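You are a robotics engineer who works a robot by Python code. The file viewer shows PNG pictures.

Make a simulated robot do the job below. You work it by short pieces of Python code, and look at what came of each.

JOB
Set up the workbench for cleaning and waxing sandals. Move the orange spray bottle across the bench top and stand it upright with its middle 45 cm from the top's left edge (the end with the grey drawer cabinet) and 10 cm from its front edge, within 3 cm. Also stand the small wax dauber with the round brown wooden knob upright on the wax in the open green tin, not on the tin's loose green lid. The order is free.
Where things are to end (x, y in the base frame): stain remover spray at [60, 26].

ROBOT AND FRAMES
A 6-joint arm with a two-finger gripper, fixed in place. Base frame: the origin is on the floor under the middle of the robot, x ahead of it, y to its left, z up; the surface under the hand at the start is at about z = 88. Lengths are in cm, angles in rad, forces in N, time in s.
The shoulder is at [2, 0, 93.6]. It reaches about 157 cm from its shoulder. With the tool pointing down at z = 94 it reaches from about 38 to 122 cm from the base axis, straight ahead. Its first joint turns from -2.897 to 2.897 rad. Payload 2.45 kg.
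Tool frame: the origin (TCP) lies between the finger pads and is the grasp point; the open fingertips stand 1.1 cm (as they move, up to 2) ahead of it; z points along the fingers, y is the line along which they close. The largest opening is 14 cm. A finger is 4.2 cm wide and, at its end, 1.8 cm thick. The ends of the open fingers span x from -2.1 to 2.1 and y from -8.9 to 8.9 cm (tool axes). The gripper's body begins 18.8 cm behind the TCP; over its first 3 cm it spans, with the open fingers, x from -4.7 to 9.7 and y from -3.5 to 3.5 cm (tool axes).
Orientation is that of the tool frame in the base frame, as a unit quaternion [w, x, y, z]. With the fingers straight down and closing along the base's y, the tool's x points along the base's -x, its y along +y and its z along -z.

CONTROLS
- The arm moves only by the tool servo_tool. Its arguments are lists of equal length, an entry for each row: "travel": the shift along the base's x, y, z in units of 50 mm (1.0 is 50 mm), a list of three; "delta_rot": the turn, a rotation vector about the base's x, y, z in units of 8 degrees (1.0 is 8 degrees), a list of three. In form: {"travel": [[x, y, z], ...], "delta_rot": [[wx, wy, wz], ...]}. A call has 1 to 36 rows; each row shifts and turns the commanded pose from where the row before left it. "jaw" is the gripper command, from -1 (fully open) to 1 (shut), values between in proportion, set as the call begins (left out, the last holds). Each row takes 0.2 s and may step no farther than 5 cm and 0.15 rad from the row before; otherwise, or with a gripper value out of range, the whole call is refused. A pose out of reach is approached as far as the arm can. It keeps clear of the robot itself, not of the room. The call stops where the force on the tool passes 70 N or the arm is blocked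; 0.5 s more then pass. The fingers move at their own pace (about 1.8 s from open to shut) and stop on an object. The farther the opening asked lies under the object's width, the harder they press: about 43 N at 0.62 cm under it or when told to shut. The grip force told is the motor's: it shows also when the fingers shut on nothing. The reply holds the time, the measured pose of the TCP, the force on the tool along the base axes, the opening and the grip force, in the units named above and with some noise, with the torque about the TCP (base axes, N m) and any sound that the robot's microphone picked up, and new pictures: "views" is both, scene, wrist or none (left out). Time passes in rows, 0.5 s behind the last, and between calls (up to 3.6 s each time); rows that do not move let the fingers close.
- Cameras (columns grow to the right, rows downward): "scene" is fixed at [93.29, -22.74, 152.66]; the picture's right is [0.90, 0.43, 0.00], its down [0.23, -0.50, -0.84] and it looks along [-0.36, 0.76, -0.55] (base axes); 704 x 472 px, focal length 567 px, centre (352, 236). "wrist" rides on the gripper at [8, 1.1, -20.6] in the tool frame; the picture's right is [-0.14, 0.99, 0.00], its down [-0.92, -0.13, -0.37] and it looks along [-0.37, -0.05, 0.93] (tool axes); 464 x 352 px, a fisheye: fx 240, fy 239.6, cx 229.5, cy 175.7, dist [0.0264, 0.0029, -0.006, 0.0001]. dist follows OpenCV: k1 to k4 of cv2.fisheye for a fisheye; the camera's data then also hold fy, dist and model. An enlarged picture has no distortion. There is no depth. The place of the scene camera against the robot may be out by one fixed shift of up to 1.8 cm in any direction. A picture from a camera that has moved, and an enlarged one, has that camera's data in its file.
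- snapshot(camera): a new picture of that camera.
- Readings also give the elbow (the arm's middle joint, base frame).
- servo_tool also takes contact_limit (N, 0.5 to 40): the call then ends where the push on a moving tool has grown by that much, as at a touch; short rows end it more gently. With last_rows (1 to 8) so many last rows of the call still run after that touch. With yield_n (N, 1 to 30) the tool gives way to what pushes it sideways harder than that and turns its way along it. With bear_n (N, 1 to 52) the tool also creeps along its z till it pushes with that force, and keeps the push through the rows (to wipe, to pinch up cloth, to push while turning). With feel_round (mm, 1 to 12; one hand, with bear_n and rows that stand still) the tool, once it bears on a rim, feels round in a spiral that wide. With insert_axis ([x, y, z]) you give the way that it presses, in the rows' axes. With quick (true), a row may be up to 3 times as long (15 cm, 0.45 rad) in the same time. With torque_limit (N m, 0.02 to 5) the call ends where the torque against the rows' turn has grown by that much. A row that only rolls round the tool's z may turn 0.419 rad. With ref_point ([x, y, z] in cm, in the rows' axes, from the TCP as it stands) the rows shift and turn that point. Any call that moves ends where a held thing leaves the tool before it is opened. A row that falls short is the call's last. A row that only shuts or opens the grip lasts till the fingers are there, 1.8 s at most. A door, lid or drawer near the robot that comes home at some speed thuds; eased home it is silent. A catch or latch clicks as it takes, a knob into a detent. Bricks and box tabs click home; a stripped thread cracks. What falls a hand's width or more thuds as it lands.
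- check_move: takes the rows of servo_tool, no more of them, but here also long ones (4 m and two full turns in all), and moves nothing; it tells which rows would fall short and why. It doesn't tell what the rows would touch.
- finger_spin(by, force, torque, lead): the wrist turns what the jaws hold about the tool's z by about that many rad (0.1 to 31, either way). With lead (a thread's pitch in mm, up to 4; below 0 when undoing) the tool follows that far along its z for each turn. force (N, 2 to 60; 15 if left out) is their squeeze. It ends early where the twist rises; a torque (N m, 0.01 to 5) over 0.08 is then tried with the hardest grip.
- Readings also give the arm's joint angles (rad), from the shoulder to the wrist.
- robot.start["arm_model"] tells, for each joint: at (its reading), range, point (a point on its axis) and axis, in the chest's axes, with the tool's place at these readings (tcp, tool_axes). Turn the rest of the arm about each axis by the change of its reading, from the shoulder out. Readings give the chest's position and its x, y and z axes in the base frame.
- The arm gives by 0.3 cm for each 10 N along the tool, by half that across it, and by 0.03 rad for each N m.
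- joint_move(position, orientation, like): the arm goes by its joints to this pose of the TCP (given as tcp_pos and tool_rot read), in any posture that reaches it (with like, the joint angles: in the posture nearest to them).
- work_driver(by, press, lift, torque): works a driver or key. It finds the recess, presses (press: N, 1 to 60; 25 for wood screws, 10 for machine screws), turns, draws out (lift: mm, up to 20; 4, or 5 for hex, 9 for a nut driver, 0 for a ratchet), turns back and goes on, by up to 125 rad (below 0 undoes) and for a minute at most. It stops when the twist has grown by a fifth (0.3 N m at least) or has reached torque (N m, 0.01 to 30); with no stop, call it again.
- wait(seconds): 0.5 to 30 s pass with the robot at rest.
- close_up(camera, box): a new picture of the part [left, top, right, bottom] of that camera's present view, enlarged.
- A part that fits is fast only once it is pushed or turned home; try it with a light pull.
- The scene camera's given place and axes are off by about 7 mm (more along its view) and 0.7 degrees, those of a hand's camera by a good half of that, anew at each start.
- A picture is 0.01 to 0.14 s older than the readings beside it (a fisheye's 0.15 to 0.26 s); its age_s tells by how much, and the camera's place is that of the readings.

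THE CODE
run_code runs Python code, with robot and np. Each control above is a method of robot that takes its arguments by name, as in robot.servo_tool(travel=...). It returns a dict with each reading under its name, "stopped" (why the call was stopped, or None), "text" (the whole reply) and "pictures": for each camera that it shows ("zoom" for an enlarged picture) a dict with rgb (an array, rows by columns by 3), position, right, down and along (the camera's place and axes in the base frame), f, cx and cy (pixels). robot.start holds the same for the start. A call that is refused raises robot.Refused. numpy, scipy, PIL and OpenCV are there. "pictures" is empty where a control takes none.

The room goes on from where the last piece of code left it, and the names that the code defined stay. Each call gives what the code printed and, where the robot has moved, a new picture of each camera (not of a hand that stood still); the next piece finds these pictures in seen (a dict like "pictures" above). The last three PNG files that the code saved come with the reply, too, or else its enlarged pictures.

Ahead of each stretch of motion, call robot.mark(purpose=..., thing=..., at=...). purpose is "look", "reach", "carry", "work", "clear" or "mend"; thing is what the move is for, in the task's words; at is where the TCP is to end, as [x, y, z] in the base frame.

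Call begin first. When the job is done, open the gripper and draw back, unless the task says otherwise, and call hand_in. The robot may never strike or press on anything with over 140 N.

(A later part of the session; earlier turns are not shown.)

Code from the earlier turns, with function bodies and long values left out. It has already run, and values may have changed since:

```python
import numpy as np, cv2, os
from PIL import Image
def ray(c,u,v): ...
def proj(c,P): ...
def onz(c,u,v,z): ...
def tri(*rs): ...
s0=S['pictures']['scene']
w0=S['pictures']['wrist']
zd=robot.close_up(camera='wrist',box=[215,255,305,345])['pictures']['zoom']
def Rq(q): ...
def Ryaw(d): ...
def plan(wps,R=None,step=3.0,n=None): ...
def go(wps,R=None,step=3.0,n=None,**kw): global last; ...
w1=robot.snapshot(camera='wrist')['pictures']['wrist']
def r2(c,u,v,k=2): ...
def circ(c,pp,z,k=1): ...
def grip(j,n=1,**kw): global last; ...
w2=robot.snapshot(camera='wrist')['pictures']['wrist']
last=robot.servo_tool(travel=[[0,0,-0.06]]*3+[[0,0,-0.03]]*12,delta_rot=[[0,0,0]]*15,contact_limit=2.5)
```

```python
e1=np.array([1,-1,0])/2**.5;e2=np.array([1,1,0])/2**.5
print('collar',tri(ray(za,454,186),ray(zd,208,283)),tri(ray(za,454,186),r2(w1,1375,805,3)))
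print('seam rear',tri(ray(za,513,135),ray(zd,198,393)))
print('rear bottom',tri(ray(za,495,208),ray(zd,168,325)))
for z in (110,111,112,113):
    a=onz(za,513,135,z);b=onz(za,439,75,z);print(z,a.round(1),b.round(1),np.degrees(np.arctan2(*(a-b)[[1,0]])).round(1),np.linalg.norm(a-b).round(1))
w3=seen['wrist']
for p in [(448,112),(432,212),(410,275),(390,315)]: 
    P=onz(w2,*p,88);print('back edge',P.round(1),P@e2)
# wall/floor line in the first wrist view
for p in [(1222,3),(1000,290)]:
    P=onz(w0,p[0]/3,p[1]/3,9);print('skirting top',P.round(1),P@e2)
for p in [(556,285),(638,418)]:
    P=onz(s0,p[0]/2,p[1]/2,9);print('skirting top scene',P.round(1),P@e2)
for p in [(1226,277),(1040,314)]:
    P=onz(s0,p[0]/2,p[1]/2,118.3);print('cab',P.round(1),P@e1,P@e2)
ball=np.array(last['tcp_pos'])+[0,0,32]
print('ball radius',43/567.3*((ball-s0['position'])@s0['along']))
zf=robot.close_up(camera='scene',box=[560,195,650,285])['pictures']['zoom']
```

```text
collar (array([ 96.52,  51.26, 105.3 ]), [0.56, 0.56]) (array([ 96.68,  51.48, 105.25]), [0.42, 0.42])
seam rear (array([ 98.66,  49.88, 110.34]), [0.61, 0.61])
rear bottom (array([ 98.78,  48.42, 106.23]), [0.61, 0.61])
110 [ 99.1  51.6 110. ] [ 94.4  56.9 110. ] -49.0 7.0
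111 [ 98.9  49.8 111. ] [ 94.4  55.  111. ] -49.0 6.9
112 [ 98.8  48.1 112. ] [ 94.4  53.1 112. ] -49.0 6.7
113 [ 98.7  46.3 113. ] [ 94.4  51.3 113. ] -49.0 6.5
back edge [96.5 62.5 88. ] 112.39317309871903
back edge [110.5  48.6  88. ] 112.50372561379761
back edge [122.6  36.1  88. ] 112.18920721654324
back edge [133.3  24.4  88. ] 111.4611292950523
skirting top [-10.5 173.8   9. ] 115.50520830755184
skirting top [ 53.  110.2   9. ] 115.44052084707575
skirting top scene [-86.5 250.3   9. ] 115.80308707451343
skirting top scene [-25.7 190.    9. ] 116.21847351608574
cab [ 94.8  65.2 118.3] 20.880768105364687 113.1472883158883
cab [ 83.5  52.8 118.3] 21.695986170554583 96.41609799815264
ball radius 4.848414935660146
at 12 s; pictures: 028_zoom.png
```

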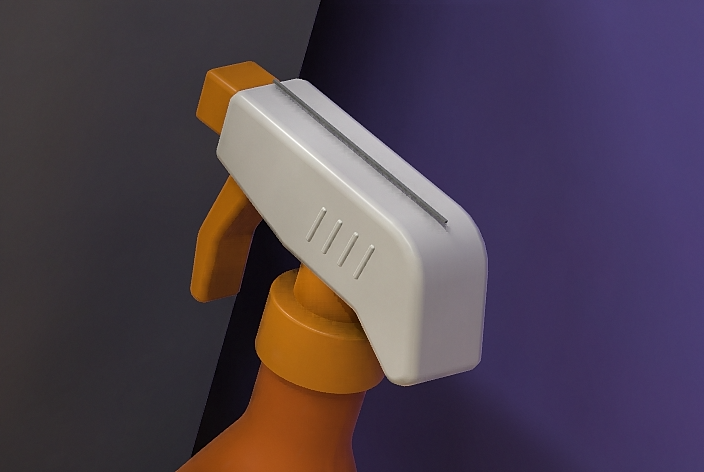

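```python
robot.mark(purpose='clear',thing='wax dauber',at=[71.0,34.0,96.8])
grip(0.0)
wps=[[71.0,34.0,102],[72.5,34.8,107.5],[83,40.5,115],[96.6,51.4,116.5]]
rows,Q=plan(wps,Ryaw(-46),step=4.0)
print(robot.check_move(**rows)['text']);print(Q.round(1))
robot.mark(purpose='reach',thing='orange spray bottle',at=wps[-1])
go(wps,Ryaw(-46),step=4.0)
z8=robot.close_up(camera='wrist',box=[160,80,310,230])['pictures']['zoom']
z9=robot.close_up(camera='scene',box=[540,140,690,290])['pictures']['zoom']
for n,z in (('z8',z8),('z9',z9)):
    Image.fromarray(z['rgb']).resize((z['rgb'].shape[1]*2,z['rgb'].shape[0]*2),Image.LANCZOS).save(n+'.png')
```

```text
time: 13.2
tcp_pos: [71.02, 34.02, 96.78]
tool_rot: [0.002, 0.385, 0.923, -0.003]
ft_force: [0.7, -0.2, -0.1]
mean force: [-0.12, 0.1, 0.78]
moment: [0.04, 0.01, -0.03]
opening: 7.0
gripper_force: 0.0
joint angles: [-0.459, 0.368, 0.0, 1.831, -0.009, 0.946, 1.255]
elbow: [28.6, 13.26, 157.16]
joints allow a turn about the tool's z of: [1.745, -4.189]
chest position: [0.06, 0.02, 93.48]
chest axes: [[1.0, 0.0004, -0.0001], [-0.0004, 1.0, -0.0001], [0.0001, 0.0001, 1.0]]
every row is in reach
[[ 71.   34.   96.8]
 [ 71.   34.   97.3]
 [ 71.   34.   98.6]
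 [ 71.   34.  100.7]
 [ 71.1  34.1 103.5]
 [ 72.1  34.6 106.6]
 [ 73.7  35.4 109.3]
 [ 76.5  36.8 111.8]
 [ 79.9  38.6 113.9]
 [ 83.1  40.6 115. ]
 [ 86.1  42.6 115.6]
 [ 88.8  44.7 116. ]
 [ 91.4  46.7 116.3]
 [ 93.5  48.6 116.4]
 [ 95.1  50.1 116.5]
 [ 96.2  51.  116.5]
 [ 96.6  51.4 116.5]]
time: 16.9
tcp_pos: [96.65, 51.39, 116.45]
tool_rot: [0.0, 0.389, 0.921, 0.001]
ft_force: [1.5, -1.0, 0.0]
moment: [0.04, 0.02, -0.01]
opening: 7.0
gripper_force: 0.1
joint angles: [-0.497, 0.792, 0.0, 0.7, 0.002, 1.648, 1.297]
elbow: [48.92, 25.55, 139.31]
joints allow a turn about the tool's z of: [1.571, -4.189]
chest position: [0.06, 0.02, 93.48]
chest axes: [[1.0, 0.0004, -0.0001], [-0.0004, 1.0, -0.0001], [0.0001, 0.0001, 1.0]]
at 17 s; pictures: scene, wrist, z8.png, z9.png
```

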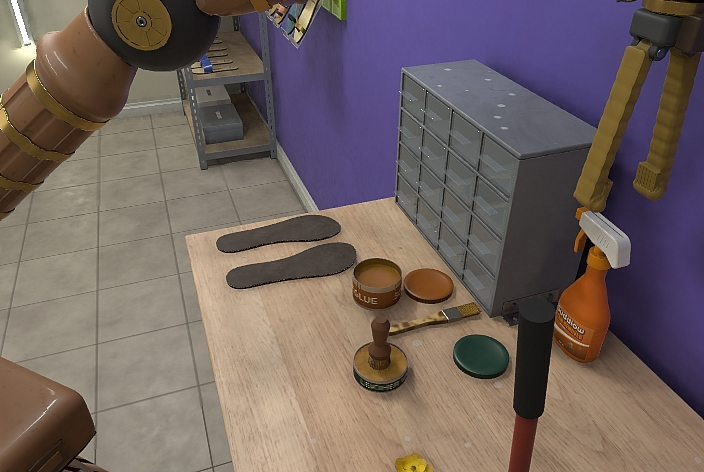

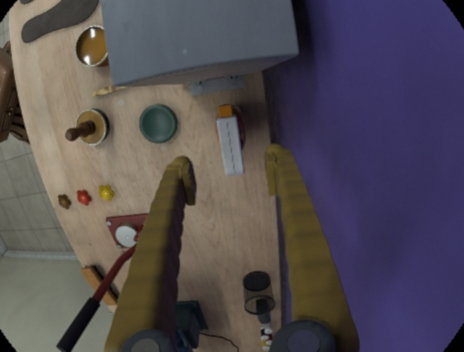

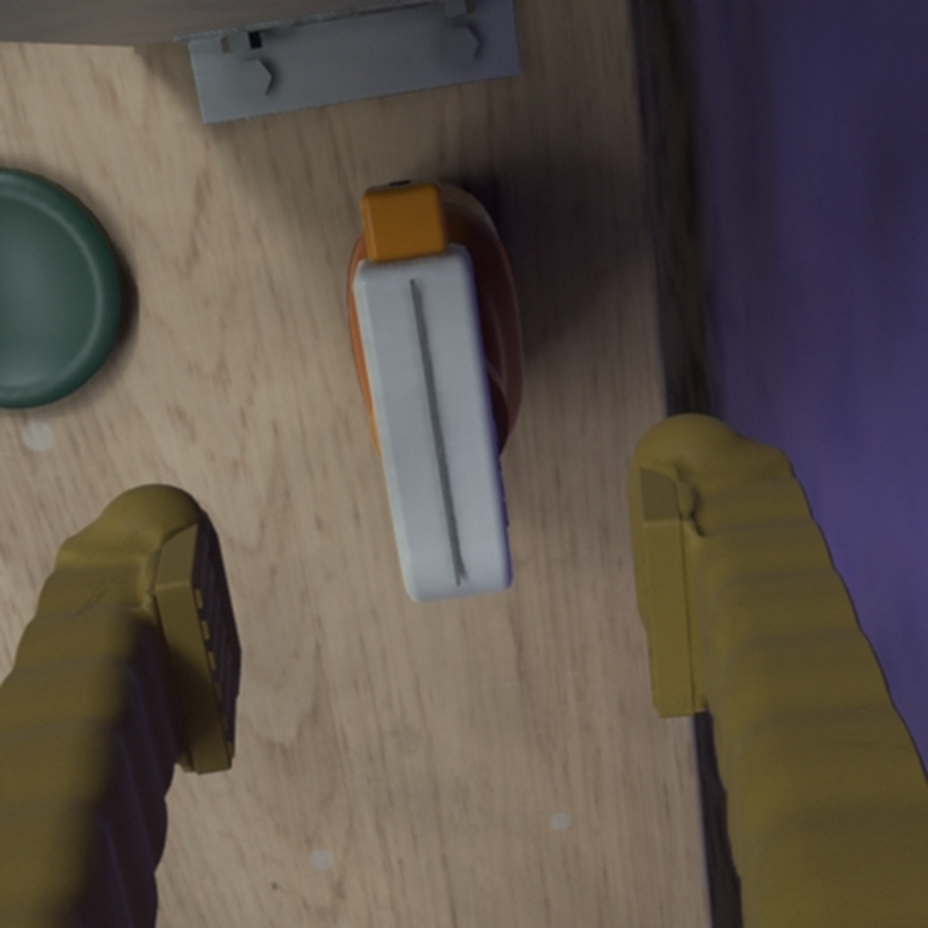

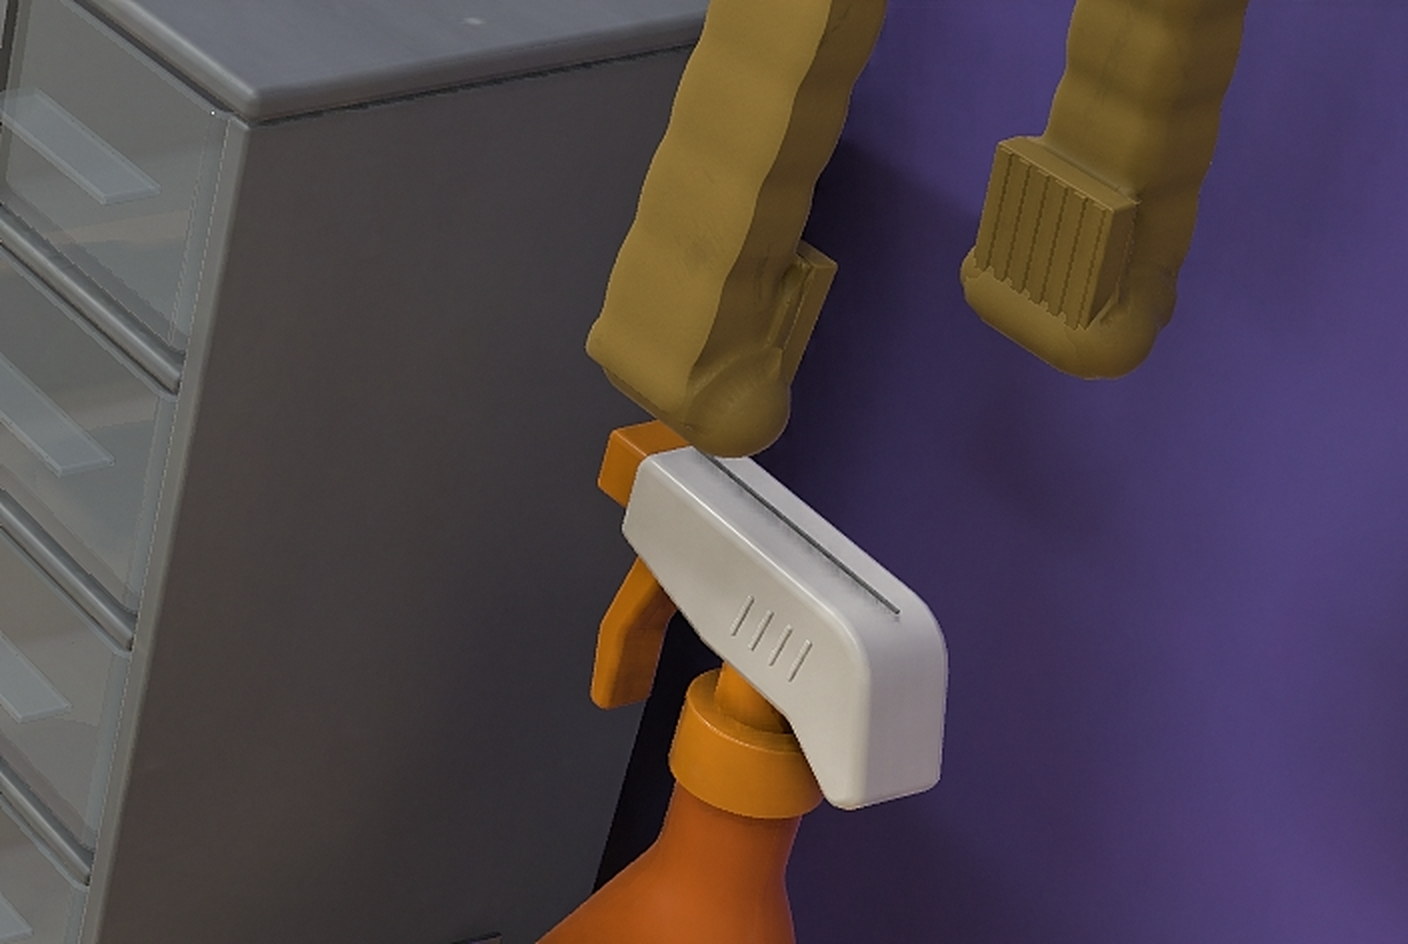

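```python
print('pads: Lnear',tri(r2(z8,229,768),r2(z9,838,264)),'Rnear',tri(r2(z8,658,717),r2(z9,1118,212)),'Rfar',tri(r2(z8,645,521),r2(z9,998,146)))
a=tri(r2(z8,412,280),r2(z9,696,447));b=tri(r2(z8,459,584),r2(z9,899,612));print(a,b)
for z in (110,110.5,111):
    A=onz(z8,205.75,139.75,z);B=onz(z8,229.25,291.75,z);print(z,A.round(2),B.round(2),np.degrees(np.arctan2(*(B-A)[[1,0]])))
# neck axis: scene ray of collar top centre cut with the head's mid plane
A=onz(z8,205.75,139.75,110.7);B=onz(z8,229.25,291.75,110.7);n=np.cross(B-A,[0,0,1])
for nm,p in (('collar top',(752,707)),('seam f',(696,447)),('seam r',(899,612))):
    o,d=r2(z9,*p);print(nm,(o+d*((A-o)@n)/(d@n)).round(2))
w4=seen['wrist']
print('lever top',tri(ray(w4,63,347),ray(s0,537,309)))
for p in [(11,60),(20,110),(40,180),(70,245)]:
    P=onz(w4,*p,88.2);print('front',P.round(1),P@e2)
for p in [(298,5),(322,240),(370,460),(430,640)]:
    P=onz(w1,p[0]/3-.33,p[1]/3-.33,88.2);print('front',P.round(1),P@e2)
```

```text
pads: Lnear (array([ 95.66,  48.31, 119.29]), [0.19, 0.19]) Rnear (array([100.44,  52.7 , 119.37]), [0.39, 0.39]) Rfar (array([ 98.2 ,  54.93, 119.46]), [0.26, 0.26])
(array([ 94.21,  54.64, 111.28]), [0.06, 0.06]) (array([ 98.78,  50.15, 110.77]), [0.17, 0.17])
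110 [ 94.25  54.48 110.  ] [ 98.8   49.93 110.  ] -45.06038114603775
110.5 [ 94.21  54.55 110.5 ] [ 98.67  50.07 110.5 ] -45.06038114603769
111 [ 94.17  54.61 111.  ] [ 98.55  50.22 111.  ] -45.06038114603779
collar top [ 96.78  51.98 106.55]
seam f [ 94.27  54.5  111.36]
seam r [ 98.92  49.84 110.99]
lever top (array([ 91.58,  14.58, 123.19]), [0.23, 0.23])
front [38.9 35.  88.2] 52.262545349053354
front [48.8 25.  88.2] 52.19185430897906
front [62.4 10.6 88.2] 51.62564298519341
front [78.  -4.5 88.2] 51.97275849723718
front [25.9 47.5 88.2] 51.85083621215462
front [34.9 37.7 88.2] 51.3124262155919
front [43.4 29.  88.2] 51.196315031795336
front [51.7 21.2 88.2] 51.56966329732424
at 17 s; pictures: none, as the robot has not moved
```

```python
robot.mark(purpose='reach',thing='orange spray bottle',at=[96.8,51.85,108.6])
go([[96.8,51.85,108.65]],Ryaw(-45),step=2.2)
grip(1.0)
z10=robot.close_up(camera='scene',box=[520,180,690,375])['pictures']['zoom']
z11=robot.close_up(camera='wrist',box=[160,100,310,250])['pictures']['zoom']
```

```text
time: 18.5
tcp_pos: [96.93, 51.72, 108.58]
tool_rot: [-0.001, 0.385, 0.923, 0.0]
ft_force: [0.5, 0.0, 0.3]
moment: [0.0, -0.02, -0.02]
opening: 7.0
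gripper_force: 0.0
joint angles: [-0.499, 0.785, 0.0, 0.855, 0.002, 1.501, 1.29]
elbow: [48.65, 25.12, 139.58]
joints allow a turn about the tool's z of: [1.571, -4.189]
chest position: [0.06, 0.02, 93.48]
chest axes: [[1.0, 0.0004, -0.0001], [-0.0004, 1.0, -0.0001], [0.0001, 0.0001, 1.0]]
time: 20.8
tcp_pos: [96.79, 51.55, 108.64]
tool_rot: [0.0, 0.385, 0.923, 0.001]
ft_force: [-0.6, -0.7, -2.6]
mean force: [-0.17, -0.1, -0.28]
moment: [-0.02, 0.02, 0.0]
opening: 2.38
gripper_force: 42.6
joint angles: [-0.497, 0.782, 0.0, 0.862, 0.002, 1.496, 1.288]
elbow: [48.39, 25.02, 139.91]
joints allow a turn about the tool's z of: [1.571, -4.189]
chest position: [0.06, 0.02, 93.48]
chest axes: [[1.0, 0.0004, -0.0002], [-0.0004, 1.0, -0.0001], [0.0002, 0.0001, 1.0]]
at 21 s; pictures: scene, wrist, 037_zoom.png, 038_zoom.png
```

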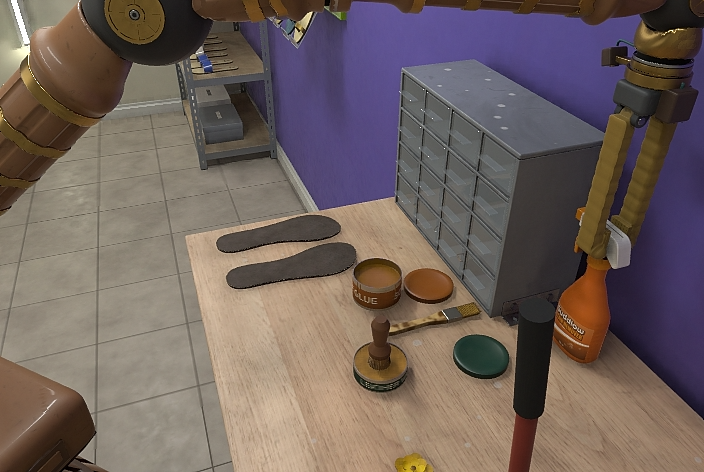

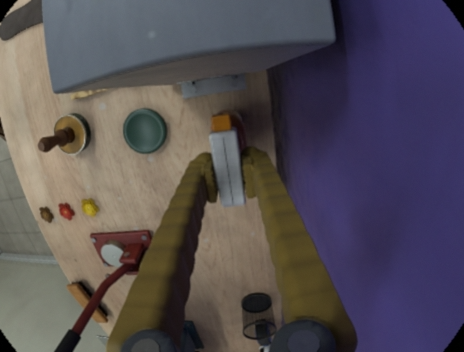

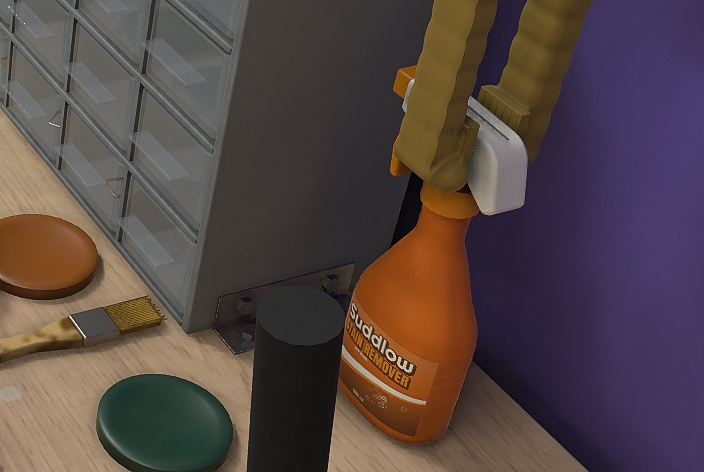

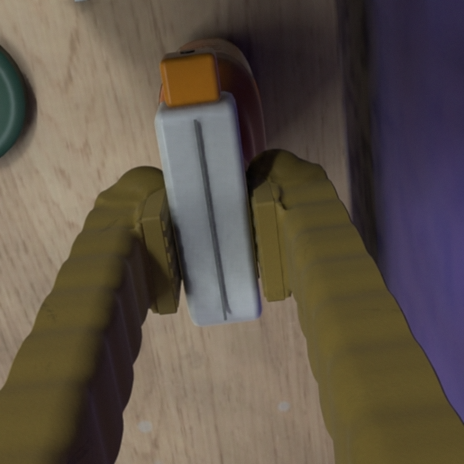

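```python
def Bp(a,b,z): return (a*e1+b*e2+[0,0,z]).tolist()
wps=[Bp(32.2,104.4,112),Bp(33,97,119.5),Bp(32,85,124),Bp(29,73,125),Bp(25,63,123),Bp(24.2,61,118),Bp(24.2,61,110.2)]
rows,Q=plan(wps,Ryaw(-45),step=3.6)
c=robot.check_move(**rows)['text'];print(c,len(Q))
if 'every row is in reach' in c:
    robot.mark(purpose='carry',thing='orange spray bottle',at=Bp(24.2,61,108.6))
    go(wps,Ryaw(-45),step=3.6)
    z12=robot.close_up(camera='scene',box=[200,220,420,420])['pictures']['zoom']
    z13=robot.close_up(camera='wrist',box=[160,100,310,250])['pictures']['zoom']
```

```text
every row is in reach 28
time: 26.5
tcp_pos: [60.23, 26.01, 110.24]
tool_rot: [-0.001, 0.381, 0.925, -0.001]
ft_force: [-0.1, -0.6, -5.3]
moment: [-0.02, -0.03, -0.01]
opening: 2.38
gripper_force: 42.5
joint angles: [-0.419, 0.11, 0.0, 1.925, 0.002, 1.108, 1.201]
elbow: [13.33, 5.03, 162.79]
joints allow a turn about the tool's z of: [1.745, -4.189]
chest position: [0.06, 0.02, 93.48]
chest axes: [[1.0, 0.0004, -0.0001], [-0.0004, 1.0, -0.0001], [0.0001, 0.0001, 1.0]]
at 27 s; pictures: scene, wrist, 042_zoom.png, 043_zoom.png
```

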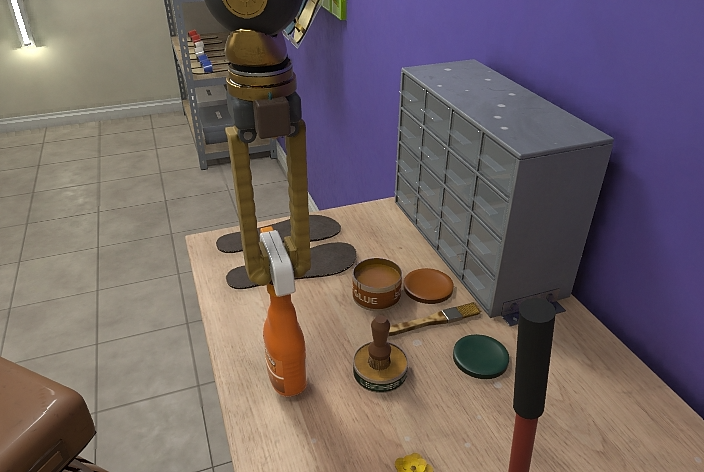

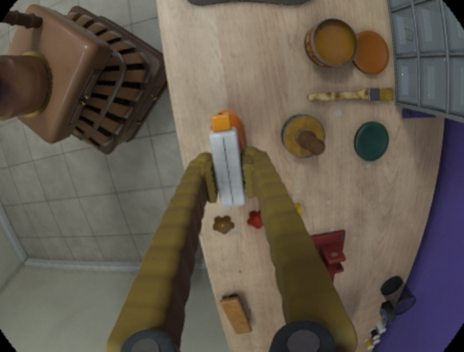

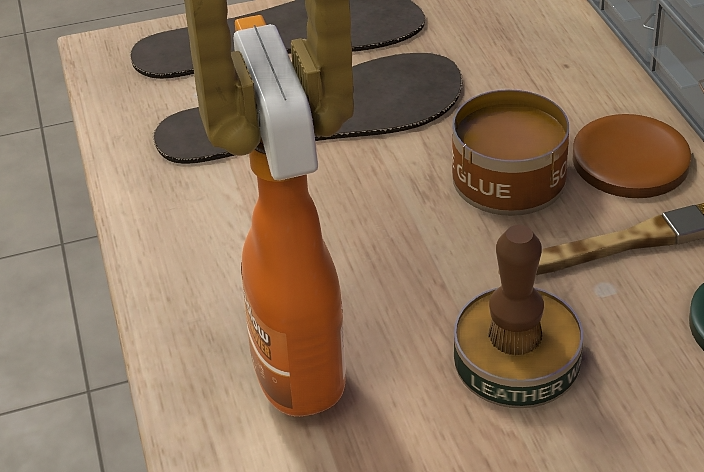

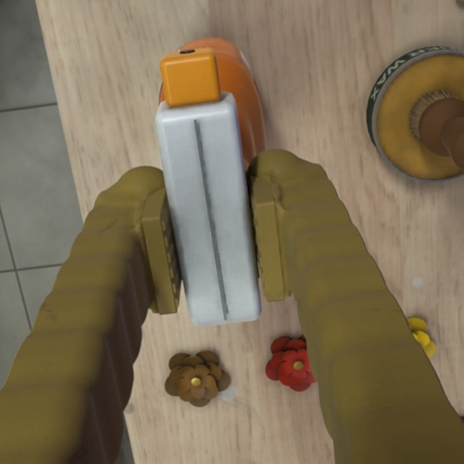

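```python
last=robot.servo_tool(travel=[[0,0,-0.06]]*3+[[0,0,-0.03]]*10,delta_rot=[[0,0,0]]*13,contact_limit=5.5);print(last['text'])
z12=robot.close_up(camera='scene',box=[200,220,420,420])['pictures']['zoom']
```

```text
time: 29.3
tcp_pos: [60.3, 26.12, 108.65]
tool_rot: [-0.001, 0.381, 0.925, -0.001]
ft_force: [0.4, 0.4, -5.6]
moment: [0.0, -0.05, 0.0]
opening: 2.38
gripper_force: 42.4
joint angles: [-0.421, 0.122, 0.0, 1.943, 0.002, 1.08, 1.203]
elbow: [14.22, 5.31, 162.73]
joints allow a turn about the tool's z of: [1.745, -4.189]
chest position: [0.06, 0.02, 93.48]
chest axes: [[1.0, 0.0004, -0.0001], [-0.0004, 1.0, -0.0001], [0.0001, 0.0001, 1.0]]
stopped in row 11: the force on the tool changed by as much as was asked; the commanded pose now lies on the row's line, as far along as the tool got
at 29 s; pictures: scene, wrist, 046_zoom.png
```

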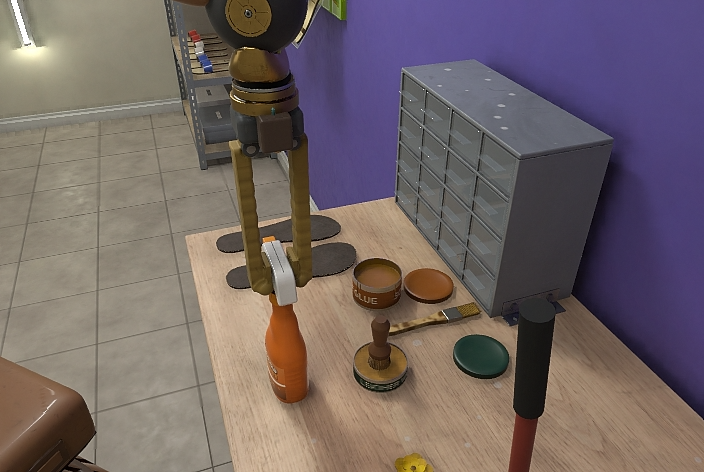

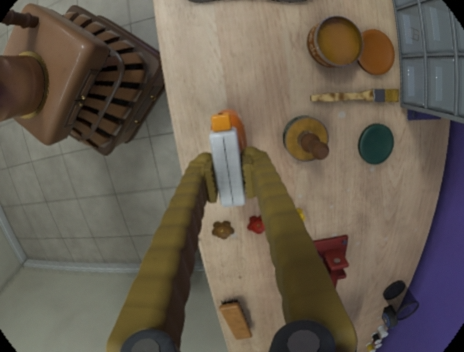

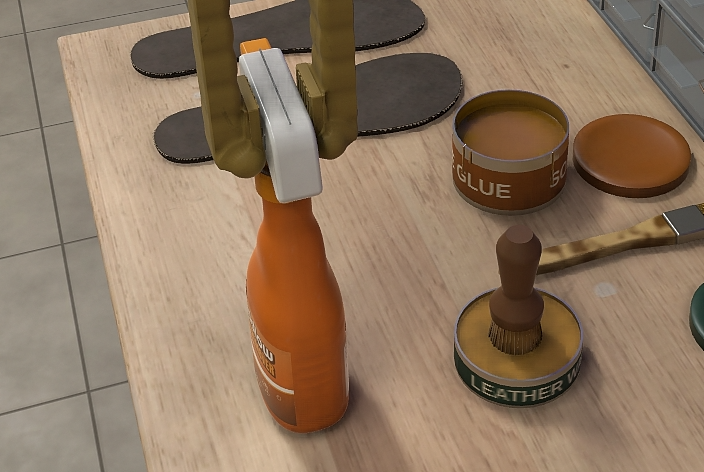

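```python
robot.mark(purpose='clear',thing='orange spray bottle',at=[58.5,26,123])
grip(0.1)
go([[60.3,26.1,115],[58.5,26,123]],Ryaw(-45),step=3.5,jaw=-1.0)
z14=robot.close_up(camera='scene',box=[200,220,420,420])['pictures']['zoom']
z15=robot.close_up(camera='wrist',box=[150,50,330,230])['pictures']['zoom']
```

```text
time: 31.2
tcp_pos: [60.29, 26.19, 108.52]
tool_rot: [-0.001, 0.381, 0.925, -0.001]
ft_force: [0.4, 0.2, 1.4]
mean force: [-0.21, -0.16, -0.6]
moment: [0.02, -0.01, 0.02]
opening: 6.28
gripper_force: 0.0
joint angles: [-0.421, 0.122, 0.0, 1.946, 0.002, 1.077, 1.203]
elbow: [14.22, 5.31, 162.73]
joints allow a turn about the tool's z of: [1.745, -4.189]
chest position: [0.06, 0.02, 93.48]
chest axes: [[1.0, 0.0004, -0.0001], [-0.0004, 1.0, 0.0], [0.0001, 0.0, 1.0]]
time: 33.0
tcp_pos: [58.26, 25.96, 123.0]
tool_rot: [-0.001, 0.381, 0.925, 0.0]
ft_force: [0.1, -0.1, 0.1]
moment: [0.0, 0.01, -0.01]
opening: 13.96
gripper_force: 0.1
joint angles: [-0.431, 0.038, 0.0, 1.772, 0.002, 1.332, 1.213]
elbow: [8.83, 2.93, 163.37]
joints allow a turn about the tool's z of: [1.745, -4.189]
chest position: [0.05, 0.02, 93.48]
chest axes: [[1.0, 0.0004, 0.0], [-0.0004, 1.0, 0.0], [0.0, 0.0, 1.0]]
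at 33 s; pictures: scene, wrist, 050_zoom.png, 051_zoom.png
```

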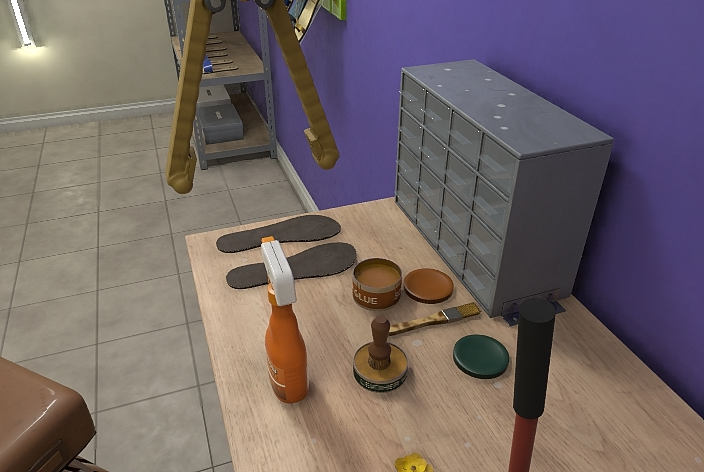

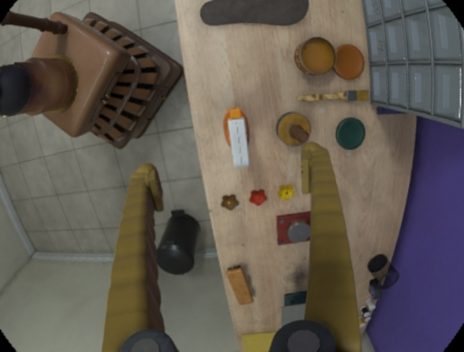

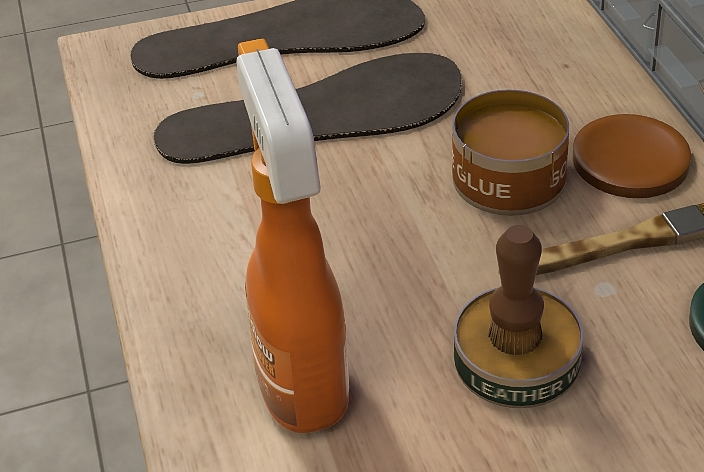

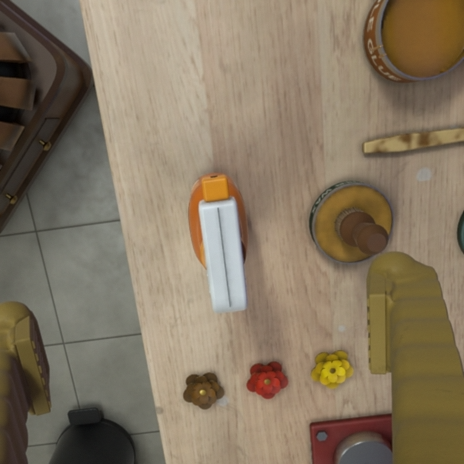

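```python
P=onz(z15,218,225,97);F=onz(z15,120,220,88.2);print(P.round(1),'from front',((P-F)@e2).round(1),'from left',((P-np.array([22.2,50.3,0]))@e1).round(1))
print(tri(ray(z15,224,258),ray(z14,273,87)))
```

```text
[59.9 26.2 97. ] from front 9.9 from left 43.7
(array([ 59.46,  26.52, 110.76]), [0.14, 0.14])
at 33 s; pictures: none, as the robot has not moved
```

Request:
hand_in()

```text
Handed in.
```

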